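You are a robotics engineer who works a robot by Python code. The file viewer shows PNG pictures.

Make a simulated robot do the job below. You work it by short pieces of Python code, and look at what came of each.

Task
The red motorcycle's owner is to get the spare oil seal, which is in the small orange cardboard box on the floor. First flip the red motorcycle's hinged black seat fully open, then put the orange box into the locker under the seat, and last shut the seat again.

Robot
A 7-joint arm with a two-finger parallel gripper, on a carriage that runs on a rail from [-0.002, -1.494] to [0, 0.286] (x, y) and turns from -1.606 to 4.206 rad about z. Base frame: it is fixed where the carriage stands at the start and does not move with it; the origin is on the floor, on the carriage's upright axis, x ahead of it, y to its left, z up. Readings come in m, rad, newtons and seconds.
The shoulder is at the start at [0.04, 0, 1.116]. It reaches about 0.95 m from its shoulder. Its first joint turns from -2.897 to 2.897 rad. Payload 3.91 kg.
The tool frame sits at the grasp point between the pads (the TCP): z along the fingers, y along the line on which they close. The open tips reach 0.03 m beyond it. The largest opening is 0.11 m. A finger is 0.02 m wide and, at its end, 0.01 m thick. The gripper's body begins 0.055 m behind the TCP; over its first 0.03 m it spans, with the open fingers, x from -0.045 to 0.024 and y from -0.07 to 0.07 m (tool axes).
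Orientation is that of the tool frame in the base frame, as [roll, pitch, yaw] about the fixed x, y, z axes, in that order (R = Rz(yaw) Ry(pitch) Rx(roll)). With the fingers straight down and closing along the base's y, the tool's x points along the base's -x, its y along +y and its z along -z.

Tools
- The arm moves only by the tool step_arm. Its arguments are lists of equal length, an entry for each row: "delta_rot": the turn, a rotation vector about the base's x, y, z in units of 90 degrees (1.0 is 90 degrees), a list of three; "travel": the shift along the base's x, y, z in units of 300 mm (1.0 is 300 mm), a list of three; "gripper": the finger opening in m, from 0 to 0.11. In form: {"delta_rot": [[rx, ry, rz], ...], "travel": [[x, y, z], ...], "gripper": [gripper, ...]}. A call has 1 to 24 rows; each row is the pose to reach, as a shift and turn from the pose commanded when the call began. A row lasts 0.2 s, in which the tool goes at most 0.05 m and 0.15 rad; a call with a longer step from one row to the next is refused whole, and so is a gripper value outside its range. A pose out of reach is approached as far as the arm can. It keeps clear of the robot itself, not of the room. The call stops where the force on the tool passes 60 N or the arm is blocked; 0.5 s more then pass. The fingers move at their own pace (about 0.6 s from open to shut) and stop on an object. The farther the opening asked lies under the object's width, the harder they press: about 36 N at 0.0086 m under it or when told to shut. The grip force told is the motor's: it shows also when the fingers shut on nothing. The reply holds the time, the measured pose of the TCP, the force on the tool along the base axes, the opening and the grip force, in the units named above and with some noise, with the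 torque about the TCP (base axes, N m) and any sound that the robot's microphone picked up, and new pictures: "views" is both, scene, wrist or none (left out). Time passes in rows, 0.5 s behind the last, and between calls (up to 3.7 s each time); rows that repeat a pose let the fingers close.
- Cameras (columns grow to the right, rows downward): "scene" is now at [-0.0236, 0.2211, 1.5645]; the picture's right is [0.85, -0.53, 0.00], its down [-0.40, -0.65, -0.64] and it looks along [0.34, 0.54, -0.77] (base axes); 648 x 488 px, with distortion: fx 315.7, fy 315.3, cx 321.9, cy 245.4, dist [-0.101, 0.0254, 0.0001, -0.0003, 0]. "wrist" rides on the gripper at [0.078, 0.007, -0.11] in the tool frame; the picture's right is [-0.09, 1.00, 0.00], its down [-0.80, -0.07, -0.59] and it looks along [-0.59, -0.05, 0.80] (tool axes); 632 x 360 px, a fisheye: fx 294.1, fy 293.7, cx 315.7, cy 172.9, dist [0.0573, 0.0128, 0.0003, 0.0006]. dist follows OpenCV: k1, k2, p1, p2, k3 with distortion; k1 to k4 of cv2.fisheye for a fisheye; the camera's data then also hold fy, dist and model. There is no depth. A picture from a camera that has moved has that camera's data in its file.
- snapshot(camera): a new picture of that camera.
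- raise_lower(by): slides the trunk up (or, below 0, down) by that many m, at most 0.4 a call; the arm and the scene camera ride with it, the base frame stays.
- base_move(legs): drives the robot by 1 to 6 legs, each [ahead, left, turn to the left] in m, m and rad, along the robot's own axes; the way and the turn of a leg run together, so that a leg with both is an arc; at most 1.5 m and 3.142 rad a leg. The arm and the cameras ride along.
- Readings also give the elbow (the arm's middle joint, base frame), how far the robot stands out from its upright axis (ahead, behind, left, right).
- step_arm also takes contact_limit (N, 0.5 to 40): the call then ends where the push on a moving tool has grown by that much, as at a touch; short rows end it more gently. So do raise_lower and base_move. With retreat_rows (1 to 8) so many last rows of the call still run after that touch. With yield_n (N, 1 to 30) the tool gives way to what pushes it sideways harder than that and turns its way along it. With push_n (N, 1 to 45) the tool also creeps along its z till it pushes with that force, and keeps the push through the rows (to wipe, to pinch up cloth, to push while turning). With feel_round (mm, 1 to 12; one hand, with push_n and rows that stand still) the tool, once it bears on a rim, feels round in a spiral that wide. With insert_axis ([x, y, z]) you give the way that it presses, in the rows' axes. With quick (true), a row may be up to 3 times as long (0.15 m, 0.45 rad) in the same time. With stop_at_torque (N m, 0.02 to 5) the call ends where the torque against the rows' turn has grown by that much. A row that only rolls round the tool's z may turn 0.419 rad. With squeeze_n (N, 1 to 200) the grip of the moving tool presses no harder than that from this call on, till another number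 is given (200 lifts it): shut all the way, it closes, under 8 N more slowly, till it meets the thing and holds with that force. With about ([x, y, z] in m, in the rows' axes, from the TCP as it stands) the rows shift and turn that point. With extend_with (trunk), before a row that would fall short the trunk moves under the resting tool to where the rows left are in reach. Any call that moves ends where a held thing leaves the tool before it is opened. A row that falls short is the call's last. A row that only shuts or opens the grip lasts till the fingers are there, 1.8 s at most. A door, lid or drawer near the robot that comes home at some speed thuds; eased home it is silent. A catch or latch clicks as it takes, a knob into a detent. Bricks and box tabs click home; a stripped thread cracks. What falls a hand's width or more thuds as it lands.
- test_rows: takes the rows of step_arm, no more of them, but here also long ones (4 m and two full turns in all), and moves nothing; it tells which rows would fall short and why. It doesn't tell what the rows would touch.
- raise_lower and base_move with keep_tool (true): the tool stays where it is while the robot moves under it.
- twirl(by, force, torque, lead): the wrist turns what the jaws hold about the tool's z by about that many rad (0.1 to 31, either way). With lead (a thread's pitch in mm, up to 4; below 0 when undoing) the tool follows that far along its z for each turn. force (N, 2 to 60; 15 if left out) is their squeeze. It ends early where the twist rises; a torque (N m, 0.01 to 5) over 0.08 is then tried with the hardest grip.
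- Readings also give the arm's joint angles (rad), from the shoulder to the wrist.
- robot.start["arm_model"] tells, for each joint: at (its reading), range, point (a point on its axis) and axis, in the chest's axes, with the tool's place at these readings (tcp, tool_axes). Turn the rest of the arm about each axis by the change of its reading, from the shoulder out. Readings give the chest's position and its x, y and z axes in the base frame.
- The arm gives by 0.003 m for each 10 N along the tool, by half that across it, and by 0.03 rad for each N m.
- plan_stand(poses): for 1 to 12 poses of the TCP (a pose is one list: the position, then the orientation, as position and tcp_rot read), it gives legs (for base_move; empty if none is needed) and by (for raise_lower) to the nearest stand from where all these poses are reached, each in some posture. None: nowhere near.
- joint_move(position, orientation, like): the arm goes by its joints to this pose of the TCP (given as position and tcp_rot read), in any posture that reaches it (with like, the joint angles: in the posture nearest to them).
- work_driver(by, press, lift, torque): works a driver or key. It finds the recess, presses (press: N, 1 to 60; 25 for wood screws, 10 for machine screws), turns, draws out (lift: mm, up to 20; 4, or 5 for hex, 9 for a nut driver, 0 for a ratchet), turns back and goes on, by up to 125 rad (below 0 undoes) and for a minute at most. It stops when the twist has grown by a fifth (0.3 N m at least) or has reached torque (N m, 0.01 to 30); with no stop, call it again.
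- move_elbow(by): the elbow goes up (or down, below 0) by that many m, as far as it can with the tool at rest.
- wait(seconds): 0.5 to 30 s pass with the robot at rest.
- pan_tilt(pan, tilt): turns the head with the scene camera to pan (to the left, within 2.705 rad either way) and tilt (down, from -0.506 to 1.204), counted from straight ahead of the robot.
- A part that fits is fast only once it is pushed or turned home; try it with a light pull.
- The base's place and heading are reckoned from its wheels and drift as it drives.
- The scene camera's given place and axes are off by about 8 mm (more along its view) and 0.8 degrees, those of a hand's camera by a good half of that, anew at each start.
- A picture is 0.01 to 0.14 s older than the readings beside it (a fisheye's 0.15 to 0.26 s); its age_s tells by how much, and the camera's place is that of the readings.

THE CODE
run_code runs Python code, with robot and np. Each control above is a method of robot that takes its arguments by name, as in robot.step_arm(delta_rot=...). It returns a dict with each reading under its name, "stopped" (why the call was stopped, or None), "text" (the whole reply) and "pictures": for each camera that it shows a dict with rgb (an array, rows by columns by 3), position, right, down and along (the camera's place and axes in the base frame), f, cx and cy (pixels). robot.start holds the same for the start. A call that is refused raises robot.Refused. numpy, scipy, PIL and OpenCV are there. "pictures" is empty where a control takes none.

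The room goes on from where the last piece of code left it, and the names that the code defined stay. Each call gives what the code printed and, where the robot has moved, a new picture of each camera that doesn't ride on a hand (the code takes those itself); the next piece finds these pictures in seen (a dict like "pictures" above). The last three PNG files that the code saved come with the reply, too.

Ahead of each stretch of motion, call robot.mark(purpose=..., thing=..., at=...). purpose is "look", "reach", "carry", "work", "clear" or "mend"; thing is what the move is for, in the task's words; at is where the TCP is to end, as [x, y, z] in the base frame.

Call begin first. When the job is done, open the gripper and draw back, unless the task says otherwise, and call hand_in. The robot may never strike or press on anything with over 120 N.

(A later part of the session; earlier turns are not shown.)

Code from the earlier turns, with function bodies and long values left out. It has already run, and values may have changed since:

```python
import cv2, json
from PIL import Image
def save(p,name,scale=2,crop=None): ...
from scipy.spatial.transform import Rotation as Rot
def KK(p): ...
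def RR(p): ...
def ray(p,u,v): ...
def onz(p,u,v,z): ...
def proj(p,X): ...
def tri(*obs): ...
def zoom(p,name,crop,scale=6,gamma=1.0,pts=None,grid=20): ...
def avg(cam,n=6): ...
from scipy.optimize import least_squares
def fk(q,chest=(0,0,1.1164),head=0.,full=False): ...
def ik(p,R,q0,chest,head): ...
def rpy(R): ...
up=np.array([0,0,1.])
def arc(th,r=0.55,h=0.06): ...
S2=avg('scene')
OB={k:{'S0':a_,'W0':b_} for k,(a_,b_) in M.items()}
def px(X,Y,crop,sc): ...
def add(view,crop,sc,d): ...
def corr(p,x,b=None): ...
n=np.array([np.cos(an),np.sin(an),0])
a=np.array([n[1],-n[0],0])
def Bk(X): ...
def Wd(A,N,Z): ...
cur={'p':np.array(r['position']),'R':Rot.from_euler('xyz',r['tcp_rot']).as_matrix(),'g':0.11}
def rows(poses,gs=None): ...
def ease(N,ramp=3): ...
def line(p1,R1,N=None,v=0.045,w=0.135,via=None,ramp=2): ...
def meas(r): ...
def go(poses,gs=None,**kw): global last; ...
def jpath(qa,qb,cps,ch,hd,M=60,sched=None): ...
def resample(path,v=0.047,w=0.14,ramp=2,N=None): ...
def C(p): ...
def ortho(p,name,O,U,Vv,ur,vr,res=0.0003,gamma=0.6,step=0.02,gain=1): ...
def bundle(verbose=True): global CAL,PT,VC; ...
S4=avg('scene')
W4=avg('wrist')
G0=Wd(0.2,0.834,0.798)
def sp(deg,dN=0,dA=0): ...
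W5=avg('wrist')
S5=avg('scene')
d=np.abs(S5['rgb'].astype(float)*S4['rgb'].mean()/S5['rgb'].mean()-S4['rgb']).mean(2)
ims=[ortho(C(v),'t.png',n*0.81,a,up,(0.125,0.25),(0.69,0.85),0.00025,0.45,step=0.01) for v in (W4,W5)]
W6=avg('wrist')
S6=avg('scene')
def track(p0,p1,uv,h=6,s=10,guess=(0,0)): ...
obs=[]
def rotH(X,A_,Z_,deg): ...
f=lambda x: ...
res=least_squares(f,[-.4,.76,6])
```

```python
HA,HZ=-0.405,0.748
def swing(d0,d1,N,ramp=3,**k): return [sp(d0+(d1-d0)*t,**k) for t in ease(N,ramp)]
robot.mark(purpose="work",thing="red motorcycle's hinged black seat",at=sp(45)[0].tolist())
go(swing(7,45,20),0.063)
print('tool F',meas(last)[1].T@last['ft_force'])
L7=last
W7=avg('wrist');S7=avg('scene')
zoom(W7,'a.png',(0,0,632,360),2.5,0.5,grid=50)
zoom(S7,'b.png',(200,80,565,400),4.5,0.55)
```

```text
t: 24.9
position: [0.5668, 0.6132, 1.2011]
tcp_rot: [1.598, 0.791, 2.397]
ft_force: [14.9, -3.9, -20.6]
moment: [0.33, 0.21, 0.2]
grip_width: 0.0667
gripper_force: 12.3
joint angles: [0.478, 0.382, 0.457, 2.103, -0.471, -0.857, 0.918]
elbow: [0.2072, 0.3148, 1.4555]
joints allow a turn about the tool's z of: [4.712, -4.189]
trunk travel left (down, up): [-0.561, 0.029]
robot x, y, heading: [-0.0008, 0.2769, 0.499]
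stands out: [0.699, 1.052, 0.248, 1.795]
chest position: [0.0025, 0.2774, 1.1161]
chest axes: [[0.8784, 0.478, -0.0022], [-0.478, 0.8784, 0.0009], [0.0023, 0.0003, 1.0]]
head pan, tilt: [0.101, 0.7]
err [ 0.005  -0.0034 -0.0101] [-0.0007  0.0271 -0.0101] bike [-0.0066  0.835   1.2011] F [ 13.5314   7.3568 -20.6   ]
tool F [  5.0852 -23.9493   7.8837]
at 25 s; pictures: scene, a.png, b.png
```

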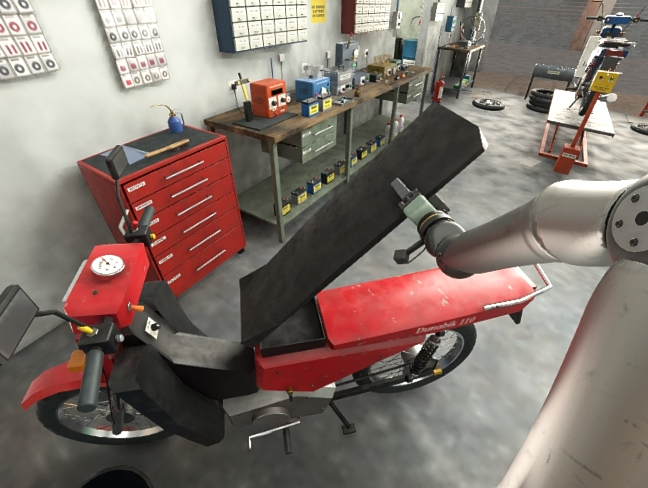

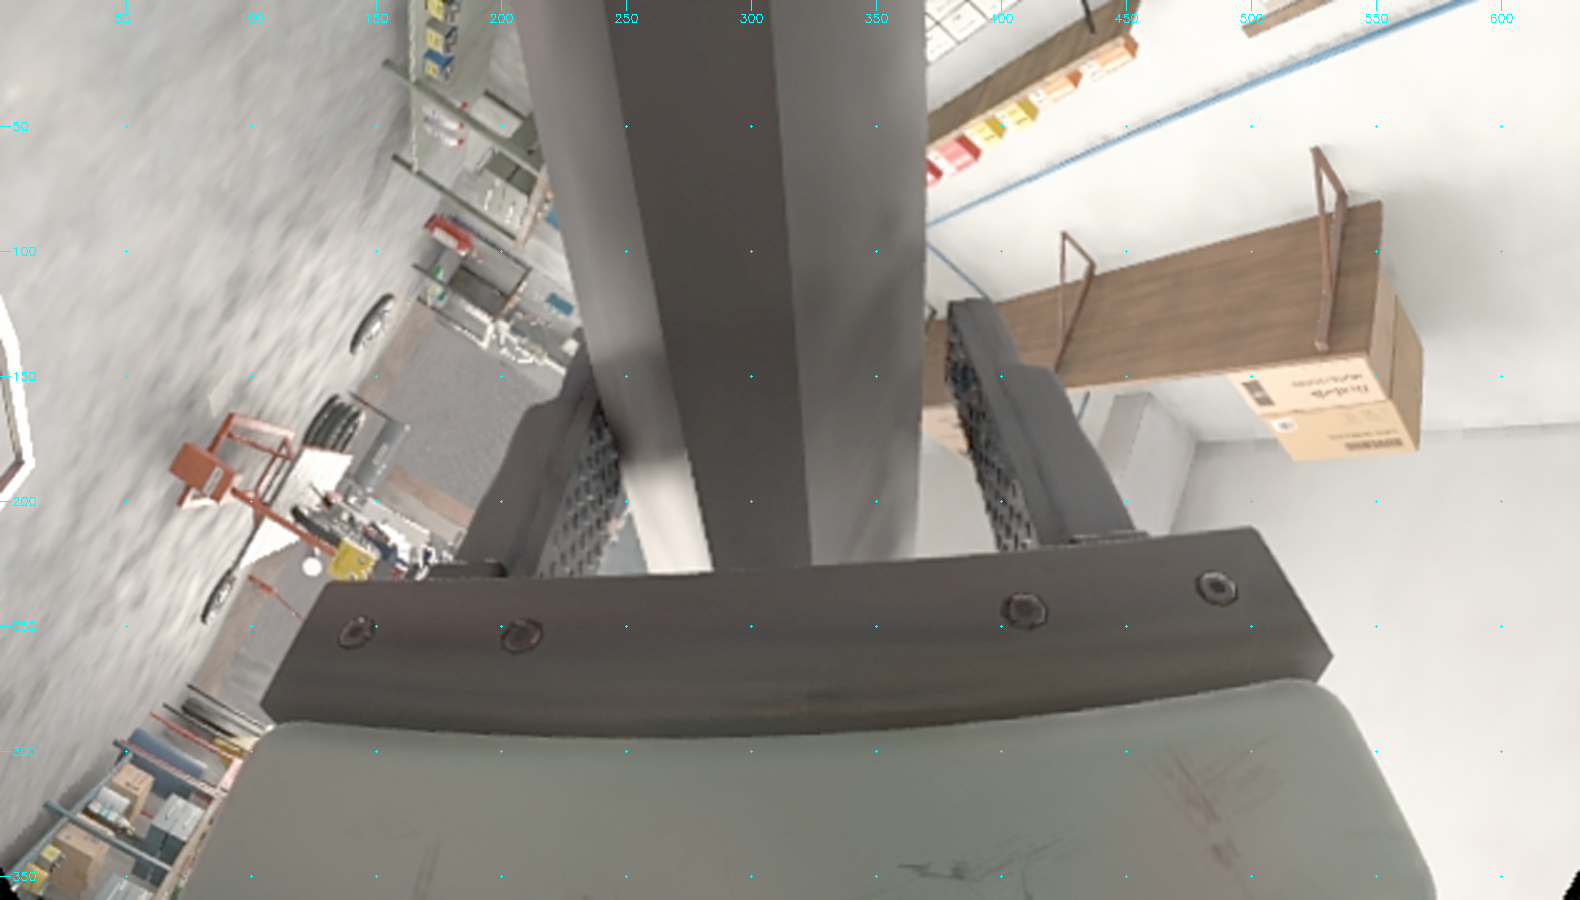

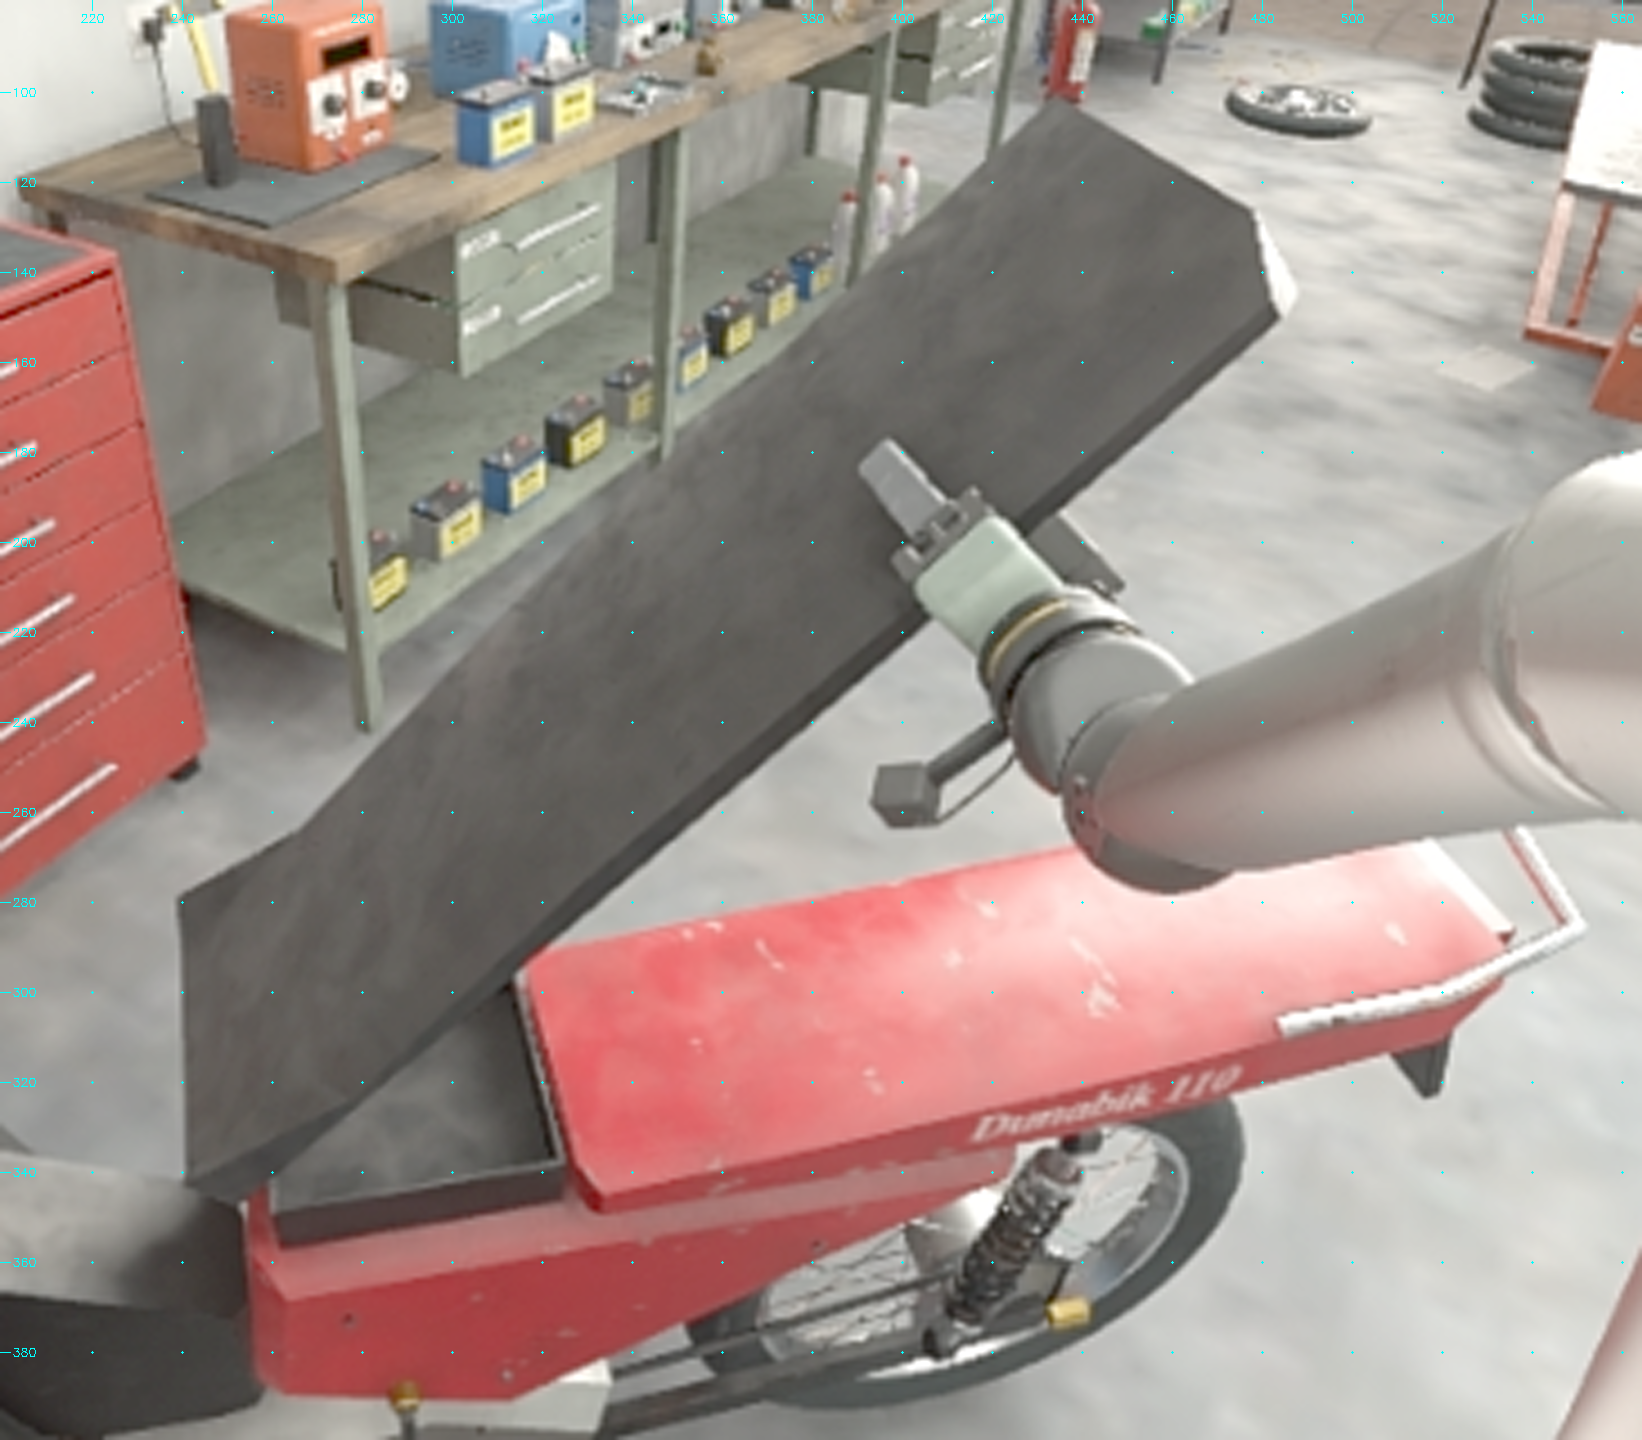

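```python
print(robot.test_rows(**rows([sp(t) for t in range(50,121,5)]))['text'])
robot.mark(purpose="work",thing="red motorcycle's hinged black seat",at=sp(90)[0].tolist())
angs=np.linspace(45,90,16)[1:]
go([sp(t,dN=0.001,dA=-0.001) for t in angs],0.063,contact_limit=14)
def ang(p):
    b=Bk(p);g=Bk(G0);return np.degrees(np.arctan2(b[2]-HZ,b[0]-HA)-np.arctan2(g[2]-HZ,g[0]-HA))
print('tool F',meas(last)[1].T@last['ft_force'],ang(meas(last)[0]))
W8=avg('wrist');S8=avg('scene')
zoom(W8,'a.png',(0,0,632,360),2.5,0.5,grid=50)
zoom(S8,'b.png',(150,0,500,400),3.5,0.55)
```

```text
every row is in reach
t: 37.6
position: [0.38, 0.793, 1.3388]
tcp_rot: [1.587, 1.284, 2.385]
ft_force: [3.5, 0.1, -2.2]
moment: [0.08, 0.03, 0.08]
grip_width: 0.0636
gripper_force: 1.8
joint angles: [-0.052, 0.113, 0.534, 2.005, 0.51, -0.607, -0.202]
elbow: [0.0889, 0.3528, 1.489]
joints allow a turn about the tool's z of: [5.236, -2.793]
trunk travel left (down, up): [-0.561, 0.029]
robot x, y, heading: [-0.0008, 0.277, 0.499]
stands out: [0.622, 1.053, 0.322, 1.795]
chest position: [0.0007, 0.2775, 1.1151]
chest axes: [[0.8781, 0.4785, -0.0004], [-0.4785, 0.8781, 0.0002], [0.0005, 0.0, 1.0]]
head pan, tilt: [0.101, 0.7]
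stopped in row 10: the force on the tool changed by as much as was asked; the commanded pose now lies on the row's line, as far along as the tool got
err [ 0.1401 -0.1272 -0.0132] [ 0.2122  0.2285 -0.0187] bike [-0.2658  0.8382  1.3388] F [ 2.4829  2.4688 -2.2   ]
tool F [ 1.4096 -2.9572  2.5235] 72.02120314300716
at 38 s; pictures: scene, a.png, b.png
```

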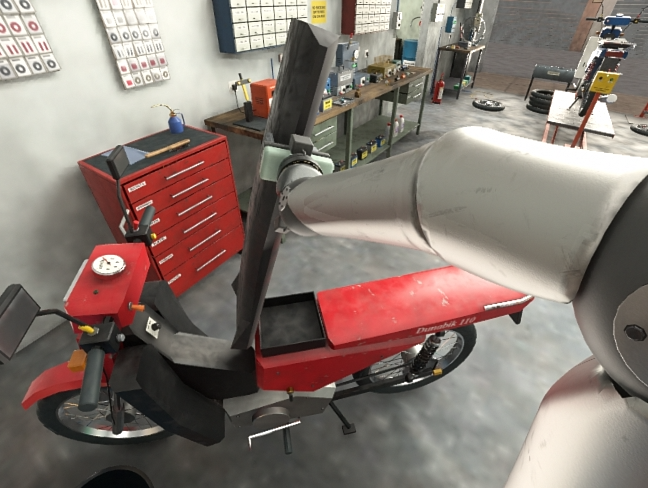

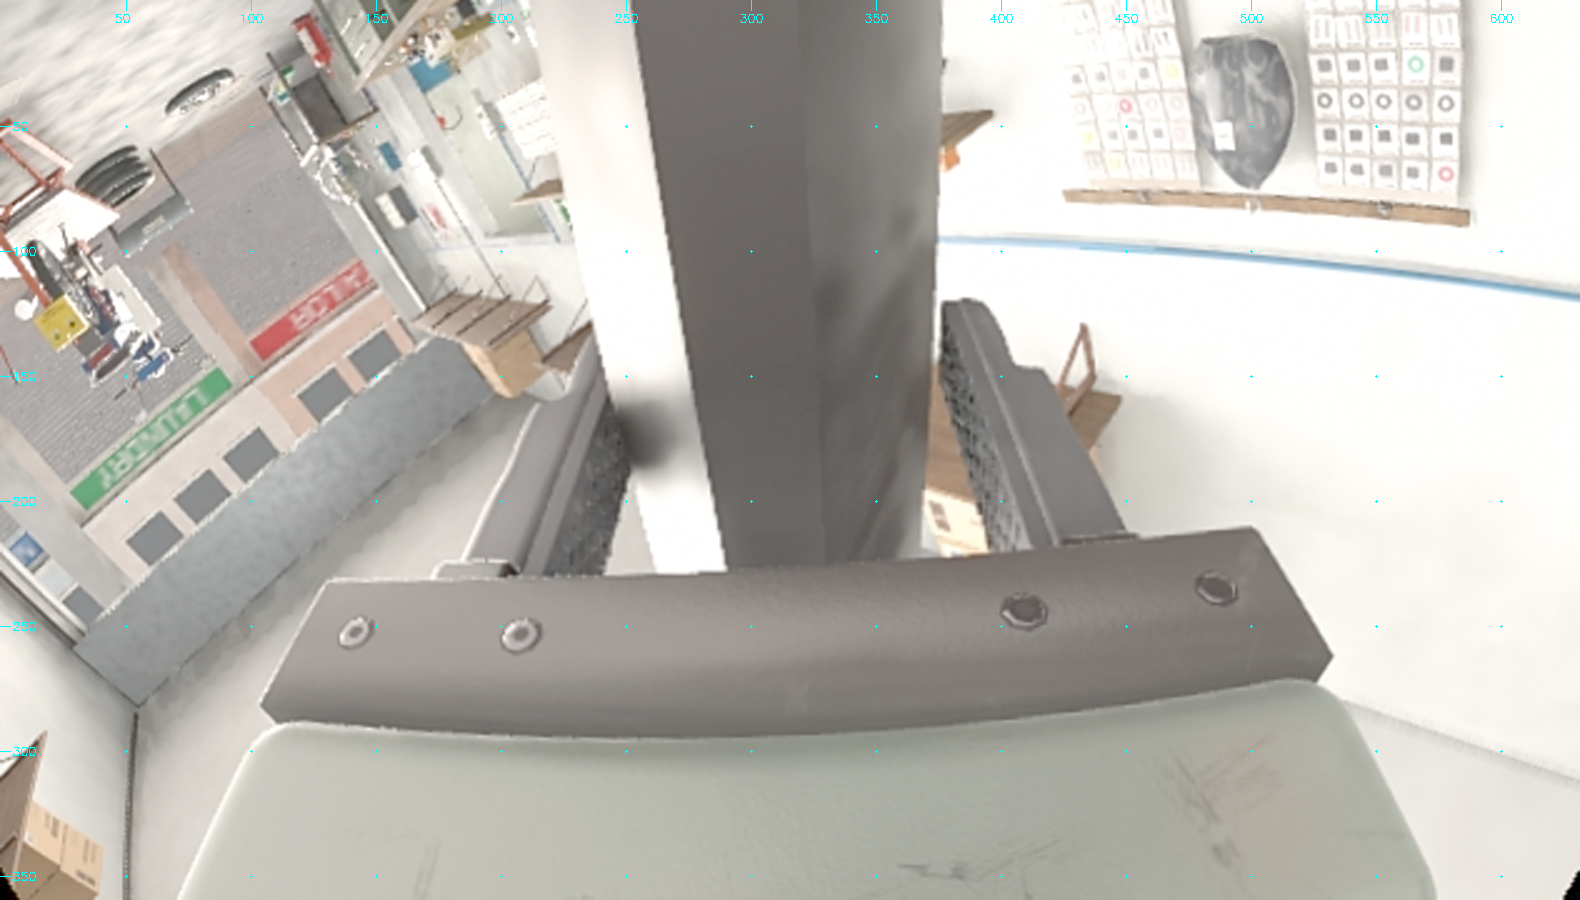

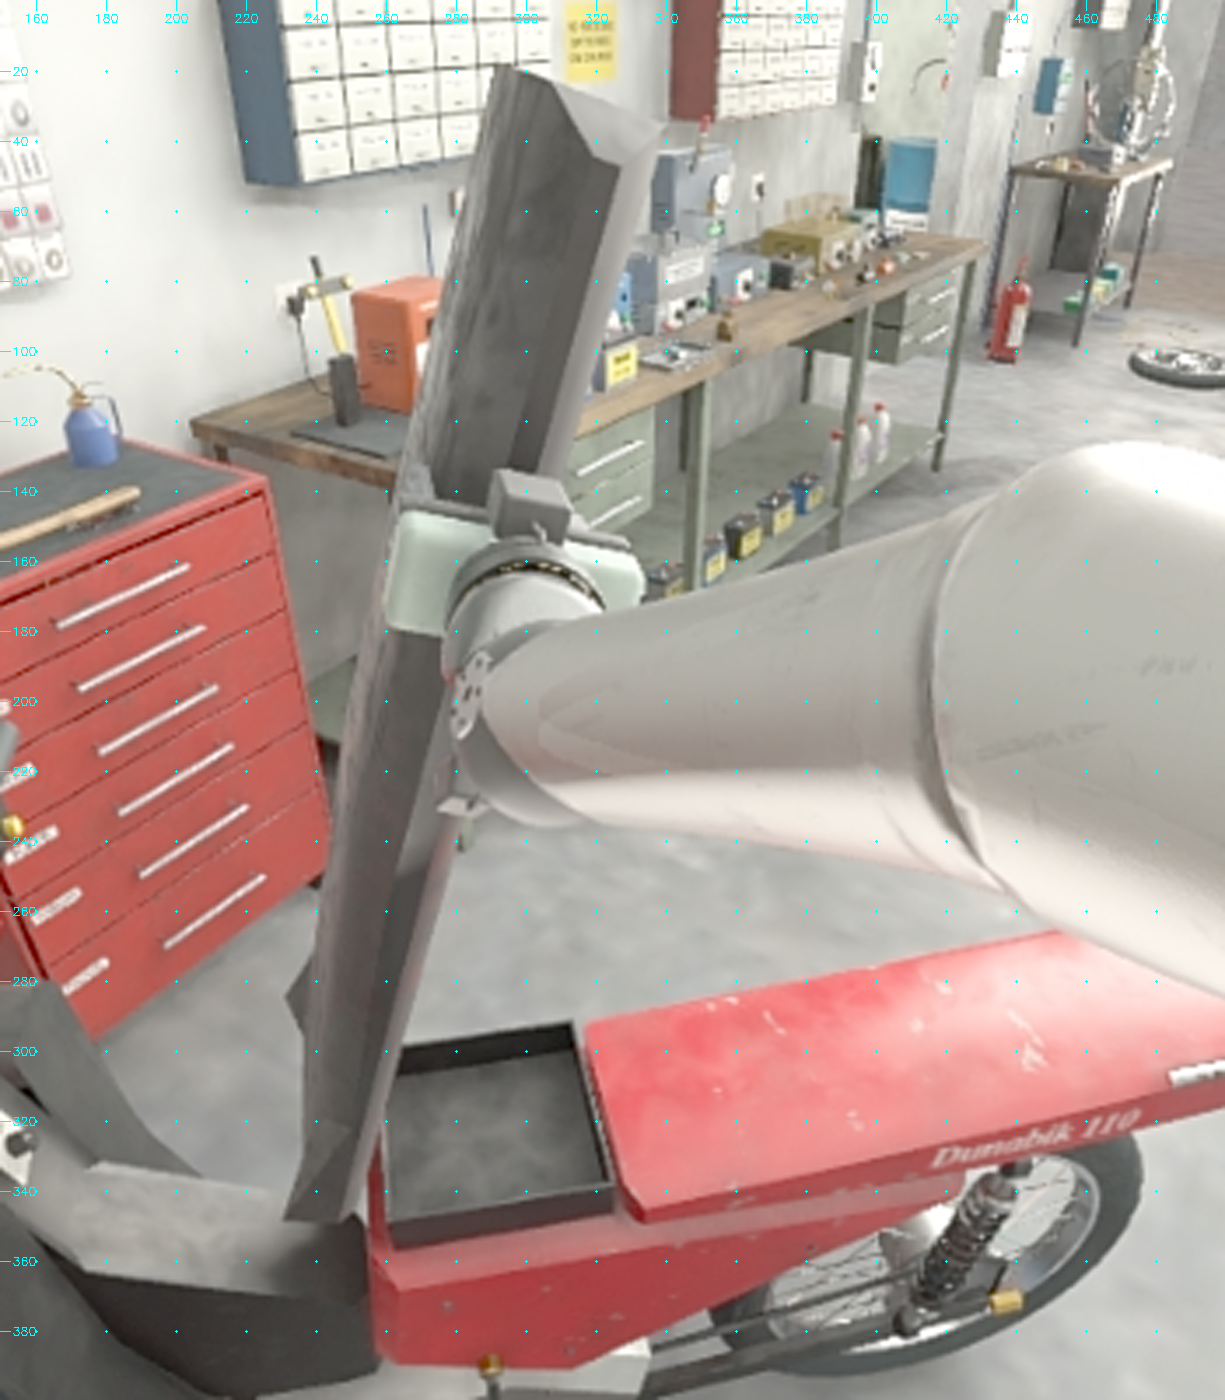

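```python
L8=last
print(Bk(sp(72.1,dN=0.001,dA=-0.001)[0]))
cur['p'],cur['R']=sp(72.2,dN=0.002,dA=-0.001)
robot.mark(purpose="work",thing="red motorcycle's hinged black seat",at=sp(110)[0].tolist())
angs=np.linspace(72.2,110,13)[1:]
go([sp(t,dN=0.002,dA=-0.002) for t in angs],0.063,contact_limit=23)
print('tool F',meas(last)[1].T@last['ft_force'],ang(meas(last)[0]))
L9=last
W9=avg('wrist');S9=avg('scene')
zoom(W9,'a.png',(0,0,632,360),2.5,0.5,grid=50)
zoom(S9,'b.png',(0,0,450,400),3.2,0.55)
```

```text
[-0.2669  0.835   1.3381]
t: 41.1
position: [0.3449, 0.8281, 1.3479]
tcp_rot: [1.592, 1.386, 2.379]
ft_force: [7.9, -3.9, -4.4]
moment: [0.09, 0.14, 0.02]
grip_width: 0.0648
gripper_force: 5.3
joint angles: [-0.171, 0.147, 0.545, 1.943, 0.728, -0.663, -0.51]
elbow: [0.0932, 0.3662, 1.4868]
joints allow a turn about the tool's z of: [5.411, -2.443]
trunk travel left (down, up): [-0.561, 0.029]
robot x, y, heading: [-0.0008, 0.2771, 0.499]
stands out: [0.608, 1.053, 0.368, 1.795]
chest position: [0.0011, 0.2774, 1.115]
chest axes: [[0.878, 0.4786, -0.0007], [-0.4786, 0.878, 0.0006], [0.0009, -0.0002, 1.0]]
head pan, tilt: [0.101, 0.7]
stopped in row 3: the force on the tool changed by as much as was asked; the commanded pose now lies on the row's line, as far along as the tool got
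err [ 0.2524 -0.2319  0.0504] [ 0.3858  0.4043 -0.0298] bike [-0.3155  0.8398  1.3479] F [ 8.4286  2.5649 -4.4   ]
tool F [ 2.7805 -9.0136  2.8292] 76.78562271113016
at 41 s; pictures: scene, a.png, b.png
```

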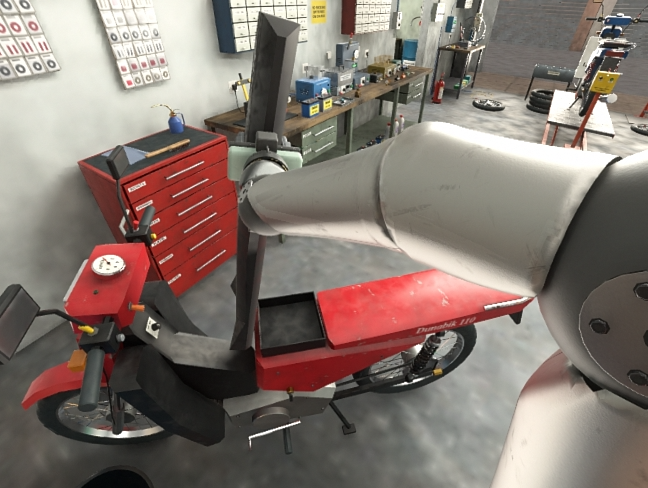

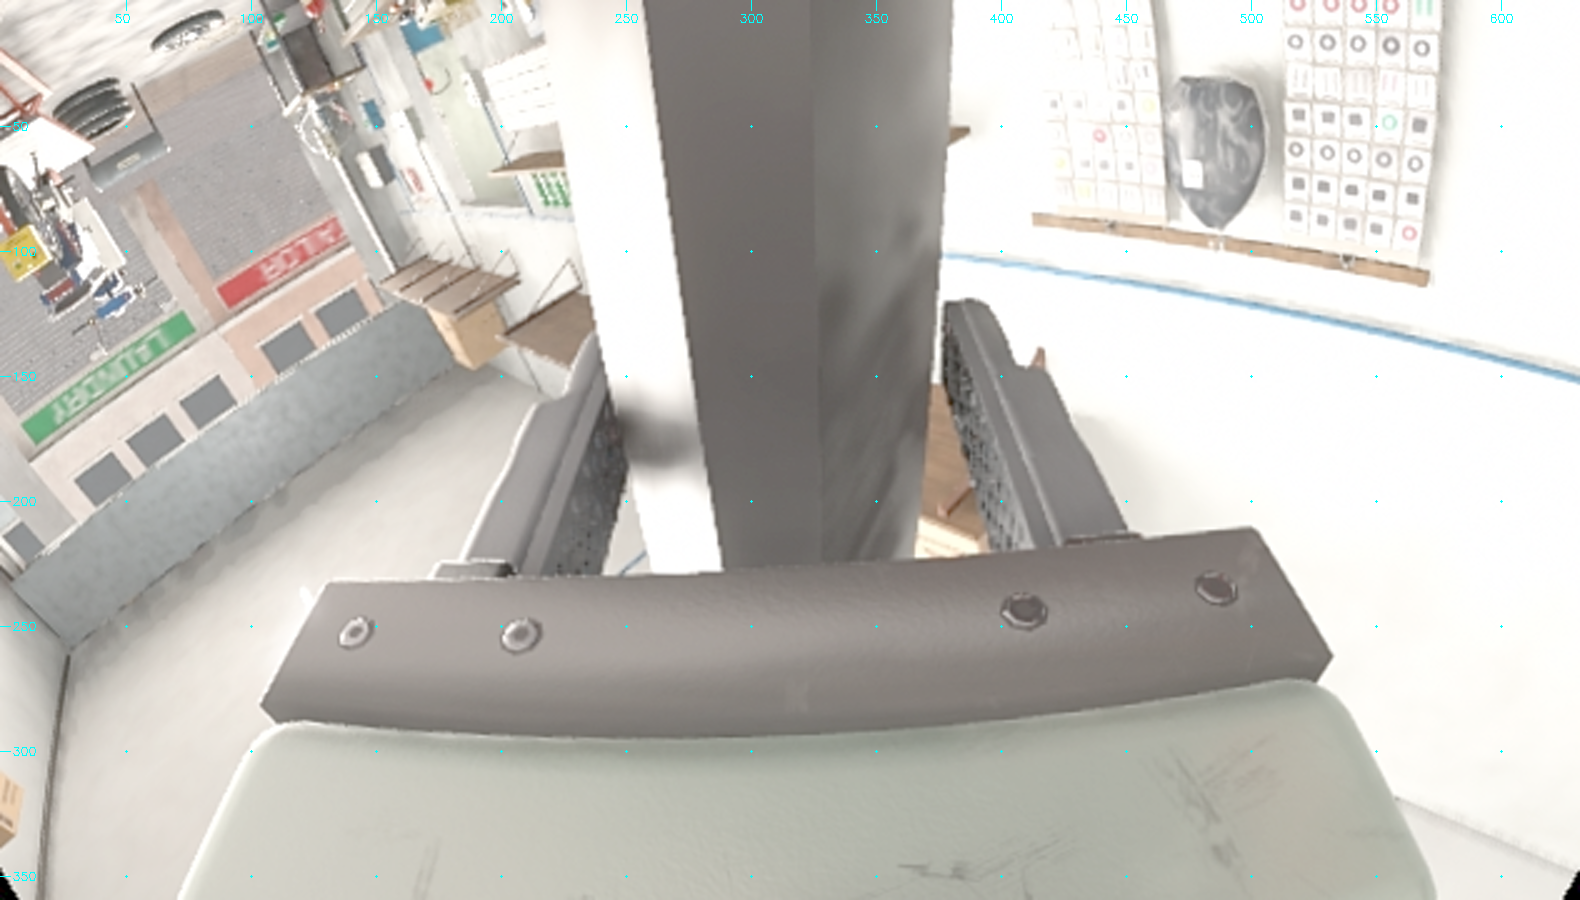

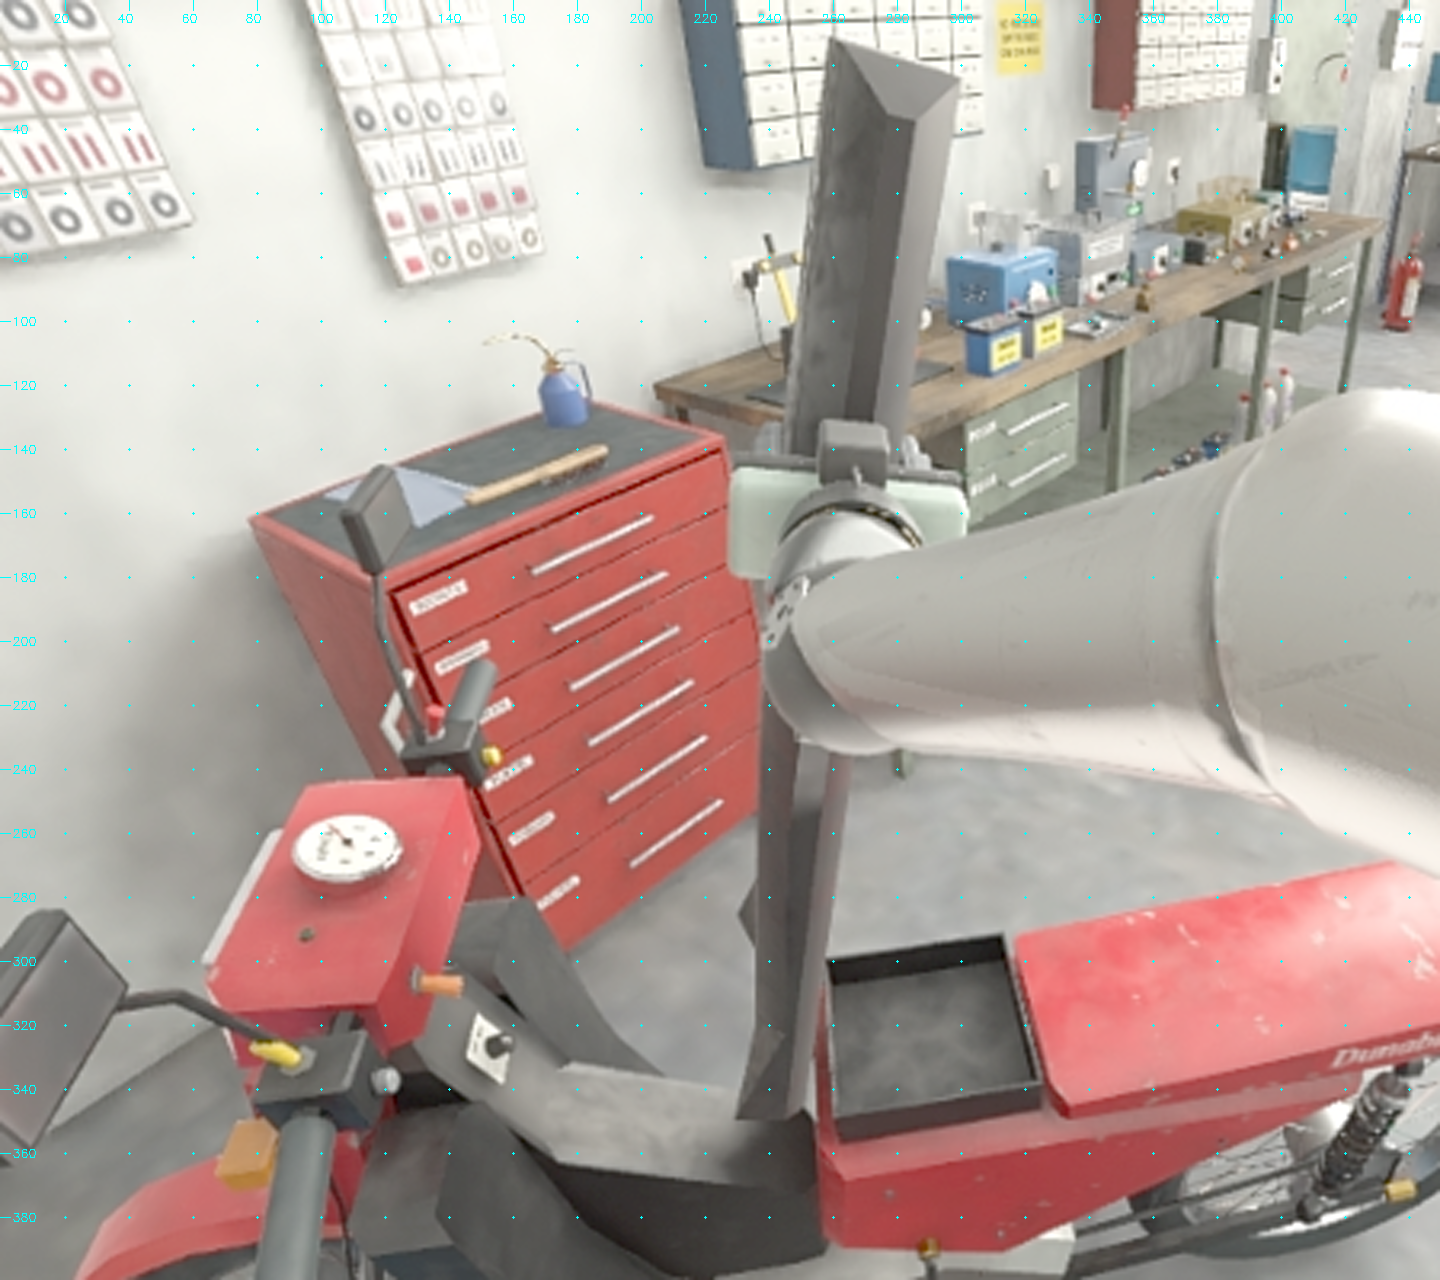

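```python
cur['p']=sp(77.1,dN=0.003,dA=-0.001)[0];cur['R']=sp(78.2)[1]
tp=sp(77.9,dN=0.003,dA=-0.002)
robot.mark(purpose="work",thing="red motorcycle's hinged black seat",at=tp[0].tolist())
go(line(*tp,N=3),0.063)
print('tool F',meas(last)[1].T@last['ft_force'],ang(meas(last)[0]))
L10=last
S10=avg('scene');W10=avg('wrist')
for uv in [(260,14),(298,24),(283,36),(108,263),(313,292)]: print(uv,track(S9,S10,uv,5,6)[0]-uv)
```

```text
t: 41.8
position: [0.3444, 0.8285, 1.348]
tcp_rot: [1.598, 1.386, 2.387]
ft_force: [13.8, -13.2, -2.8]
moment: [0.1, 0.14, -0.04]
grip_width: 0.066
gripper_force: 9.8
joint angles: [-0.178, 0.15, 0.545, 1.939, 0.733, -0.665, -0.517]
elbow: [0.0947, 0.3661, 1.486]
joints allow a turn about the tool's z of: [5.411, -2.443]
trunk travel left (down, up): [-0.561, 0.029]
robot x, y, heading: [-0.0008, 0.2768, 0.497]
stands out: [0.608, 1.051, 0.37, 1.796]
chest position: [0.0017, 0.2755, 1.1156]
chest axes: [[0.8786, 0.4775, -0.0007], [-0.4775, 0.8786, 0.0018], [0.0015, -0.0012, 1.0]]
head pan, tilt: [0.101, 0.7]
err [ 0.0102 -0.0058 -0.0001] [-0.0046  0.0024 -0.0273] bike [-0.3161  0.8397  1.348 ] F [19.0958 -0.1756 -2.8   ]
tool F [ -0.7565 -19.2826   0.3606] 76.84665166122565
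(260, 14) [-1.375  0.375]
(298, 24) [-1.125  0.125]
(283, 36) [-1.875  0.25 ]
(108, 263) [-0.875  0.25 ]
(313, 292) [-0.75   0.125]
at 42 s; pictures: scene
```

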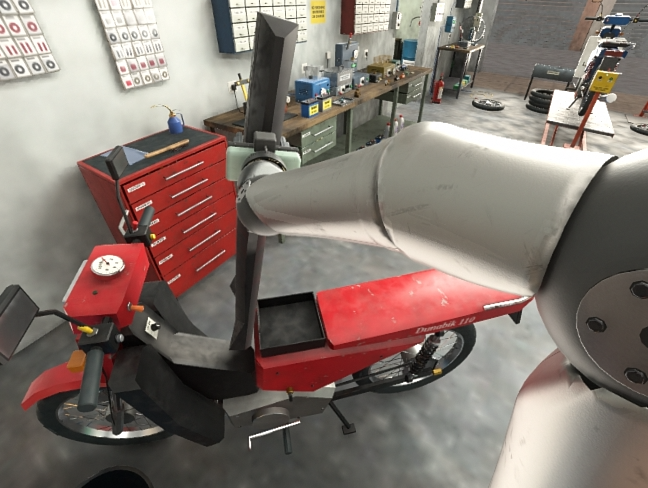

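```python
tp=(sp(78.6,dN=0.003,dA=-0.002)[0],cur['R'])
robot.mark(purpose="work",thing="red motorcycle's hinged black seat",at=tp[0].tolist())
go(line(*tp,N=3),0.063)
print('tool F',meas(last)[1].T@last['ft_force'],ang(meas(last)[0]))
S11=avg('scene')
for uv in [(260,14),(298,24),(283,36),(108,263),(313,292)]: print(uv,track(S9,S11,uv,5,6)[0]-uv)
```

```text
t: 42.7
position: [0.3441, 0.8281, 1.3474]
tcp_rot: [1.598, 1.383, 2.376]
ft_force: [20.5, -20.4, -2.8]
moment: [0.1, 0.18, -0.04]
grip_width: 0.0673
gripper_force: 14.6
joint angles: [-0.187, 0.155, 0.545, 1.934, 0.754, -0.677, -0.534]
elbow: [0.0907, 0.3683, 1.4861]
joints allow a turn about the tool's z of: [5.411, -2.443]
trunk travel left (down, up): [-0.561, 0.029]
robot x, y, heading: [-0.0008, 0.2769, 0.497]
stands out: [0.608, 1.051, 0.372, 1.796]
chest position: [0.0017, 0.2744, 1.1168]
chest axes: [[0.8786, 0.4776, -0.001], [-0.4776, 0.8786, 0.0028], [0.0022, -0.002, 1.0]]
head pan, tilt: [0.101, 0.7]
err [ 0.0152 -0.0113 -0.0016] [-0.0026  0.0047 -0.0383] bike [-0.316   0.8392  1.3474] F [28.9086 -0.8377 -2.8   ]
tool F [ -2.6478 -28.9337   0.2851] 76.83317959915773
(260, 14) [-2.25  0.5 ]
(298, 24) [-1.375  0.375]
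(283, 36) [-2.875  0.375]
(108, 263) [-1.     0.625]
(313, 292) [-0.875  0.125]
at 43 s; pictures: scene
```

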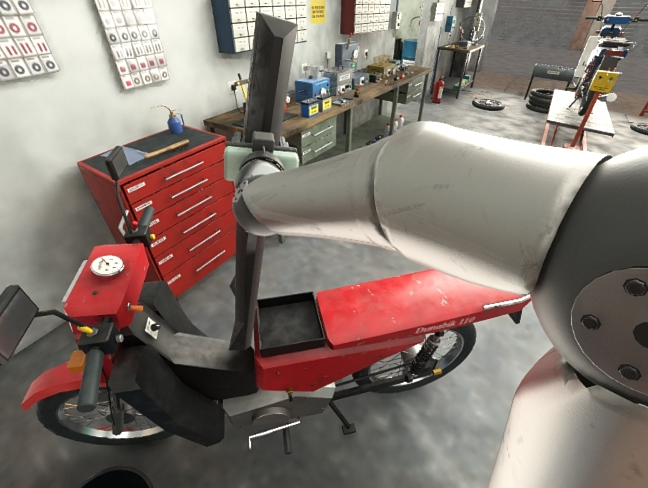

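```python
for k,u0,u1 in [('label',(91,385),(195,351)),('motor end',(27,374),(155,322)),('valve',(111,351),(221.5,321)),('grip end',(152,222),(322,252)),('mirror',(104,166),(309,188)),('shield',(245,310),(366,348)),('H',(112,470),(183,425))]:
    X,e=tri((VC['S0'],*u0),(VC['S1'],*u1));print(k,X,e,'r',np.hypot(X[0],X[1]-.277).round(3))
bc=[onz(VC['S1'],*px(X,Y,(180,370),8),0.03) for X,Y in [(544,588),(600,727),(503,780),(446,638)]]
print(np.array(bc),[np.linalg.norm(bc[i]-bc[i-1]) for i in range(4)])
BOX=np.mean(bc,0);d=(bc[1]-bc[0]+bc[2]-bc[3]);byaw=np.arctan2(d[1],d[0]);print(BOX,np.degrees(byaw))
def Rdown(yaw,tilt=np.radians(18)):
    d=np.array([np.cos(yaw),np.sin(yaw),0]);z=-up*np.cos(tilt)-d*np.sin(tilt);x=d*np.cos(tilt)-up*np.sin(tilt)
    return np.array([x,np.cross(z,x),z]).T
Rb=Rdown(byaw);TURN=1.6
chL=np.array([0,0.277,0.716])
q=np.array([0,0.8,0.2,1.5,0,0.5,0])
for h in (0.4,0.3,0.15,0):
    q,e=ik(BOX*[1,1,0.5]-Rb[:,2]*h,Rb,q,chL,0.498+TURN);print(h,q,e)
Q=Rot.from_euler('z',-TURN).as_matrix();c0=np.array([0,0.277,0])
Pc=Q@(BOX*[1,1,0.5]-Rb[:,2]*0.42-c0)+c0+up*0.4;Rc=Q@Rb;print(Pc,Bk(Pc))
qa=np.array(last['joint angles']);ch=np.array([0,0.277,1.116])
qb,e=ik(Pc,Rc,np.array([-0.3,0.6,0.1,1.8,0,0.5,0.3]),ch,0.498);print(qb,e)
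Pout,Rout=sp(76.9,dN=-0.085)
qo,e=ik(Pout,Rout,qa,ch,0.498);print(qo)
path,qs=jpath(qo,qb,[Pout,Pout-n*0.06-up*0.02,Pc+up*0.2+n*0.03,Pc],ch,0.498)
path[0]=(Pout,Rout);path[-1]=(Pc,Rc)
first=[sp(77.6,dN=0.003),sp(76.9,dN=0.002)]
sv=dict(cur);cur['p'],cur['R']=first[-1]
ps=first+resample([first[-1]]+path);cur.update(sv);print(len(ps))
q=qa
for p,R in ps:
    q,e=ik(p,R,q,ch,0.498);print(q,round(e,4),Bk(p),Bk(R[:,2]))
print(robot.test_rows(**rows(ps))['text'])
```

```text
label [-0.6117  0.9741  0.3176] [0.0016, 0.0016] r 0.927
motor end [-0.7096  1.0065  0.5125] [0.0026, 0.0026] r 1.018
valve [-0.5686  1.174   0.1833] [0.0017, 0.0017] r 1.062
grip end [-0.1003  0.9275  0.9818] [0.0018, 0.0018] r 0.658
mirror [-0.127   0.923   1.1715] [0.0013, 0.0013] r 0.658
shield [0.0475 0.9002 0.4498] [0.0095, 0.0095] r 0.625
H [-0.7544  0.7652 -0.0539] [0.0024, 0.0024] r 0.899
[[-0.4281  0.6742  0.03  ]
 [-0.394   0.6083  0.03  ]
 [-0.4421  0.5856  0.03  ]
 [-0.4778  0.6517  0.03  ]] [np.float64(0.05459426607826543), np.float64(0.07418603855060314), np.float64(0.053114127947496814), np.float64(0.07510158421059801)]
[-0.4355  0.63    0.03  ] -62.14103981556203
0.4 [-0.7284  0.8257 -0.1305  2.264   0.5031 -0.2136  0.1864] 0.00014607268377419568
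0.3 [-0.6241  1.0985 -0.0679  2.0616  0.4405 -0.2983  0.2026] 2.823778161247448e-05
0.15 [-0.5639  1.4846 -0.0712  1.6412  0.4171 -0.2655  0.1901] 4.284214851466019e-05
0 [-0.5884  1.9329 -0.2105  0.9831  0.4843 -0.0224  0.2431] 0.00014946633612478868
[0.2491 0.6447 0.8144] [-0.2598  0.6405  0.8144]
[-0.8235  0.7773 -0.2225  2.2968  0.3093 -0.1657  0.412 ] 0.00012035258042662181
[-0.2053 -0.1001  0.5118  2.1868  0.7096 -0.6332 -0.3487]
18
[-0.1729  0.143   0.5507  1.9452  0.6968 -0.6503 -0.4772] 0.0 [-0.3239  0.837   1.3496] [ 0.  1. -0.]
[-0.1572  0.1343  0.5475  1.9575  0.6702 -0.6416 -0.4372] 0.0 [-0.3166  0.836   1.3486] [-0.  1.  0.]
[-0.1547  0.0871  0.5502  2.008   0.6742 -0.6435 -0.4142] 0.0 [-0.3166  0.8181  1.3486] [0. 1. 0.]
[-0.1566 -0.0094  0.5511  2.1036  0.6872 -0.6406 -0.3729] 0.0 [-0.3166  0.7824  1.3486] [0. 1. 0.]
[-0.1722 -0.1303  0.534   2.2175  0.6809 -0.6013 -0.2933] 0.0 [-0.3161  0.7396  1.3427] [-0.0175  0.9997 -0.0182]
[-0.2017 -0.1728  0.4838  2.3129  0.6048 -0.5253 -0.1567] 0.0 [-0.3107  0.7176  1.3047] [-0.0586  0.9917 -0.1142]
[-0.2228 -0.1699  0.4489  2.3816  0.5503 -0.4761 -0.0641] 0.0 [-0.3043  0.7048  1.2624] [-0.0798  0.9732 -0.2158]
[-0.2349 -0.1421  0.4248  2.4337  0.51   -0.4383  0.0046] 0.0 [-0.298   0.6954  1.2192] [-0.0911  0.9436 -0.3182]
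[-0.2373 -0.0942  0.4113  2.4716  0.4855 -0.4078  0.0514] 0.0 [-0.2918  0.6877  1.1757] [-0.0951  0.9026 -0.4198]
[-0.2331 -0.0275  0.406   2.4959  0.4837 -0.3833  0.0705] 0.0 [-0.2859  0.681   1.132 ] [-0.0926  0.8499 -0.5187]
[-0.2326  0.0565  0.3985  2.5068  0.5105 -0.3648  0.0563] 0.0 [-0.2804  0.675   1.0881] [-0.0842  0.786  -0.6125]
[-0.2489  0.1546  0.3751  2.5044  0.5622 -0.3514  0.0141] 0.0 [-0.2753  0.6695  1.0441] [-0.07    0.7122 -0.6985]
[-0.2845  0.2621  0.3319  2.489   0.6256 -0.3401 -0.0405] 0.0 [-0.2706  0.6641  1.    ] [-0.0501  0.6309 -0.7742]
[-0.3349  0.3755  0.2743  2.461   0.6912 -0.3285 -0.0964] 0.0 [-0.2666  0.6589  0.9559] [-0.0243  0.5454 -0.8378]
[-0.3968  0.4928  0.2079  2.4213  0.7564 -0.315  -0.1507] 0.0 [-0.2633  0.6535  0.9117] [ 0.008   0.4594 -0.8882]
[-0.4703  0.6131  0.1357  2.3708  0.8226 -0.2988 -0.2043] 0.0 [-0.2609  0.6479  0.8675] [ 0.048  0.377 -0.925]
[-0.5394  0.7116  0.074   2.3231  0.8787 -0.2834 -0.2487] 0.0 [-0.2599  0.6431  0.8321] [ 0.0867  0.3166 -0.9446]
[-0.5785  0.7618  0.0417  2.2971  0.909  -0.275  -0.272 ] 0.0 [-0.2598  0.6405  0.8144] [ 0.1088  0.2892 -0.9511]
every row is in reach
at 43 s; pictures: scene
```

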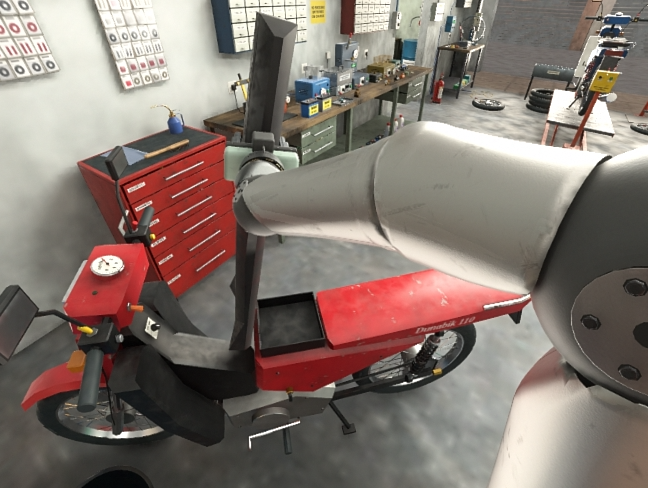

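```python
robot.mark(purpose="clear",thing="red motorcycle's hinged black seat",at=Pc.tolist())
ps=[sp(77.9,dN=0.003),sp(77.2,dN=0.003)]+ps[1:]
go(ps,0.09)
S12=avg('scene');W12=avg('wrist')
zoom(S12,'a.png',(200,0,400,400),3.2,0.55)
zoom(S12,'b.png',(225,275,350,370),11,0.5)
save(W12,'c.png',2)
```

```text
t: 47.0
position: [0.2514, 0.644, 0.8149]
tcp_rot: [-3.121, 0.315, -2.681]
ft_force: [0.0, 0.3, 0.2]
moment: [0.04, 0.0, -0.02]
grip_width: 0.0908
gripper_force: 0.0
joint angles: [-0.525, 0.766, 0.105, 2.288, 1.056, -0.314, -0.435]
elbow: [0.1821, 0.5446, 1.3643]
joints allow a turn about the tool's z of: [4.363, -5.585]
trunk travel left (down, up): [-0.561, 0.029]
robot x, y, heading: [-0.0008, 0.2769, 0.499]
stands out: [0.421, 1.052, 0.266, 1.795]
chest position: [0.0005, 0.2765, 1.1164]
chest axes: [[0.8783, 0.4781, 0.0], [-0.4781, 0.8783, 0.0002], [0.0001, -0.0002, 1.0]]
head pan, tilt: [0.101, 0.7]
err [ 0.0023 -0.0007  0.0005] [-0.0172 -0.0094 -0.0028] bike [-0.2576  0.6416  0.8149] F [-0.2054  0.2187  0.2   ]
at 47 s; pictures: scene, a.png, b.png, c.png
```

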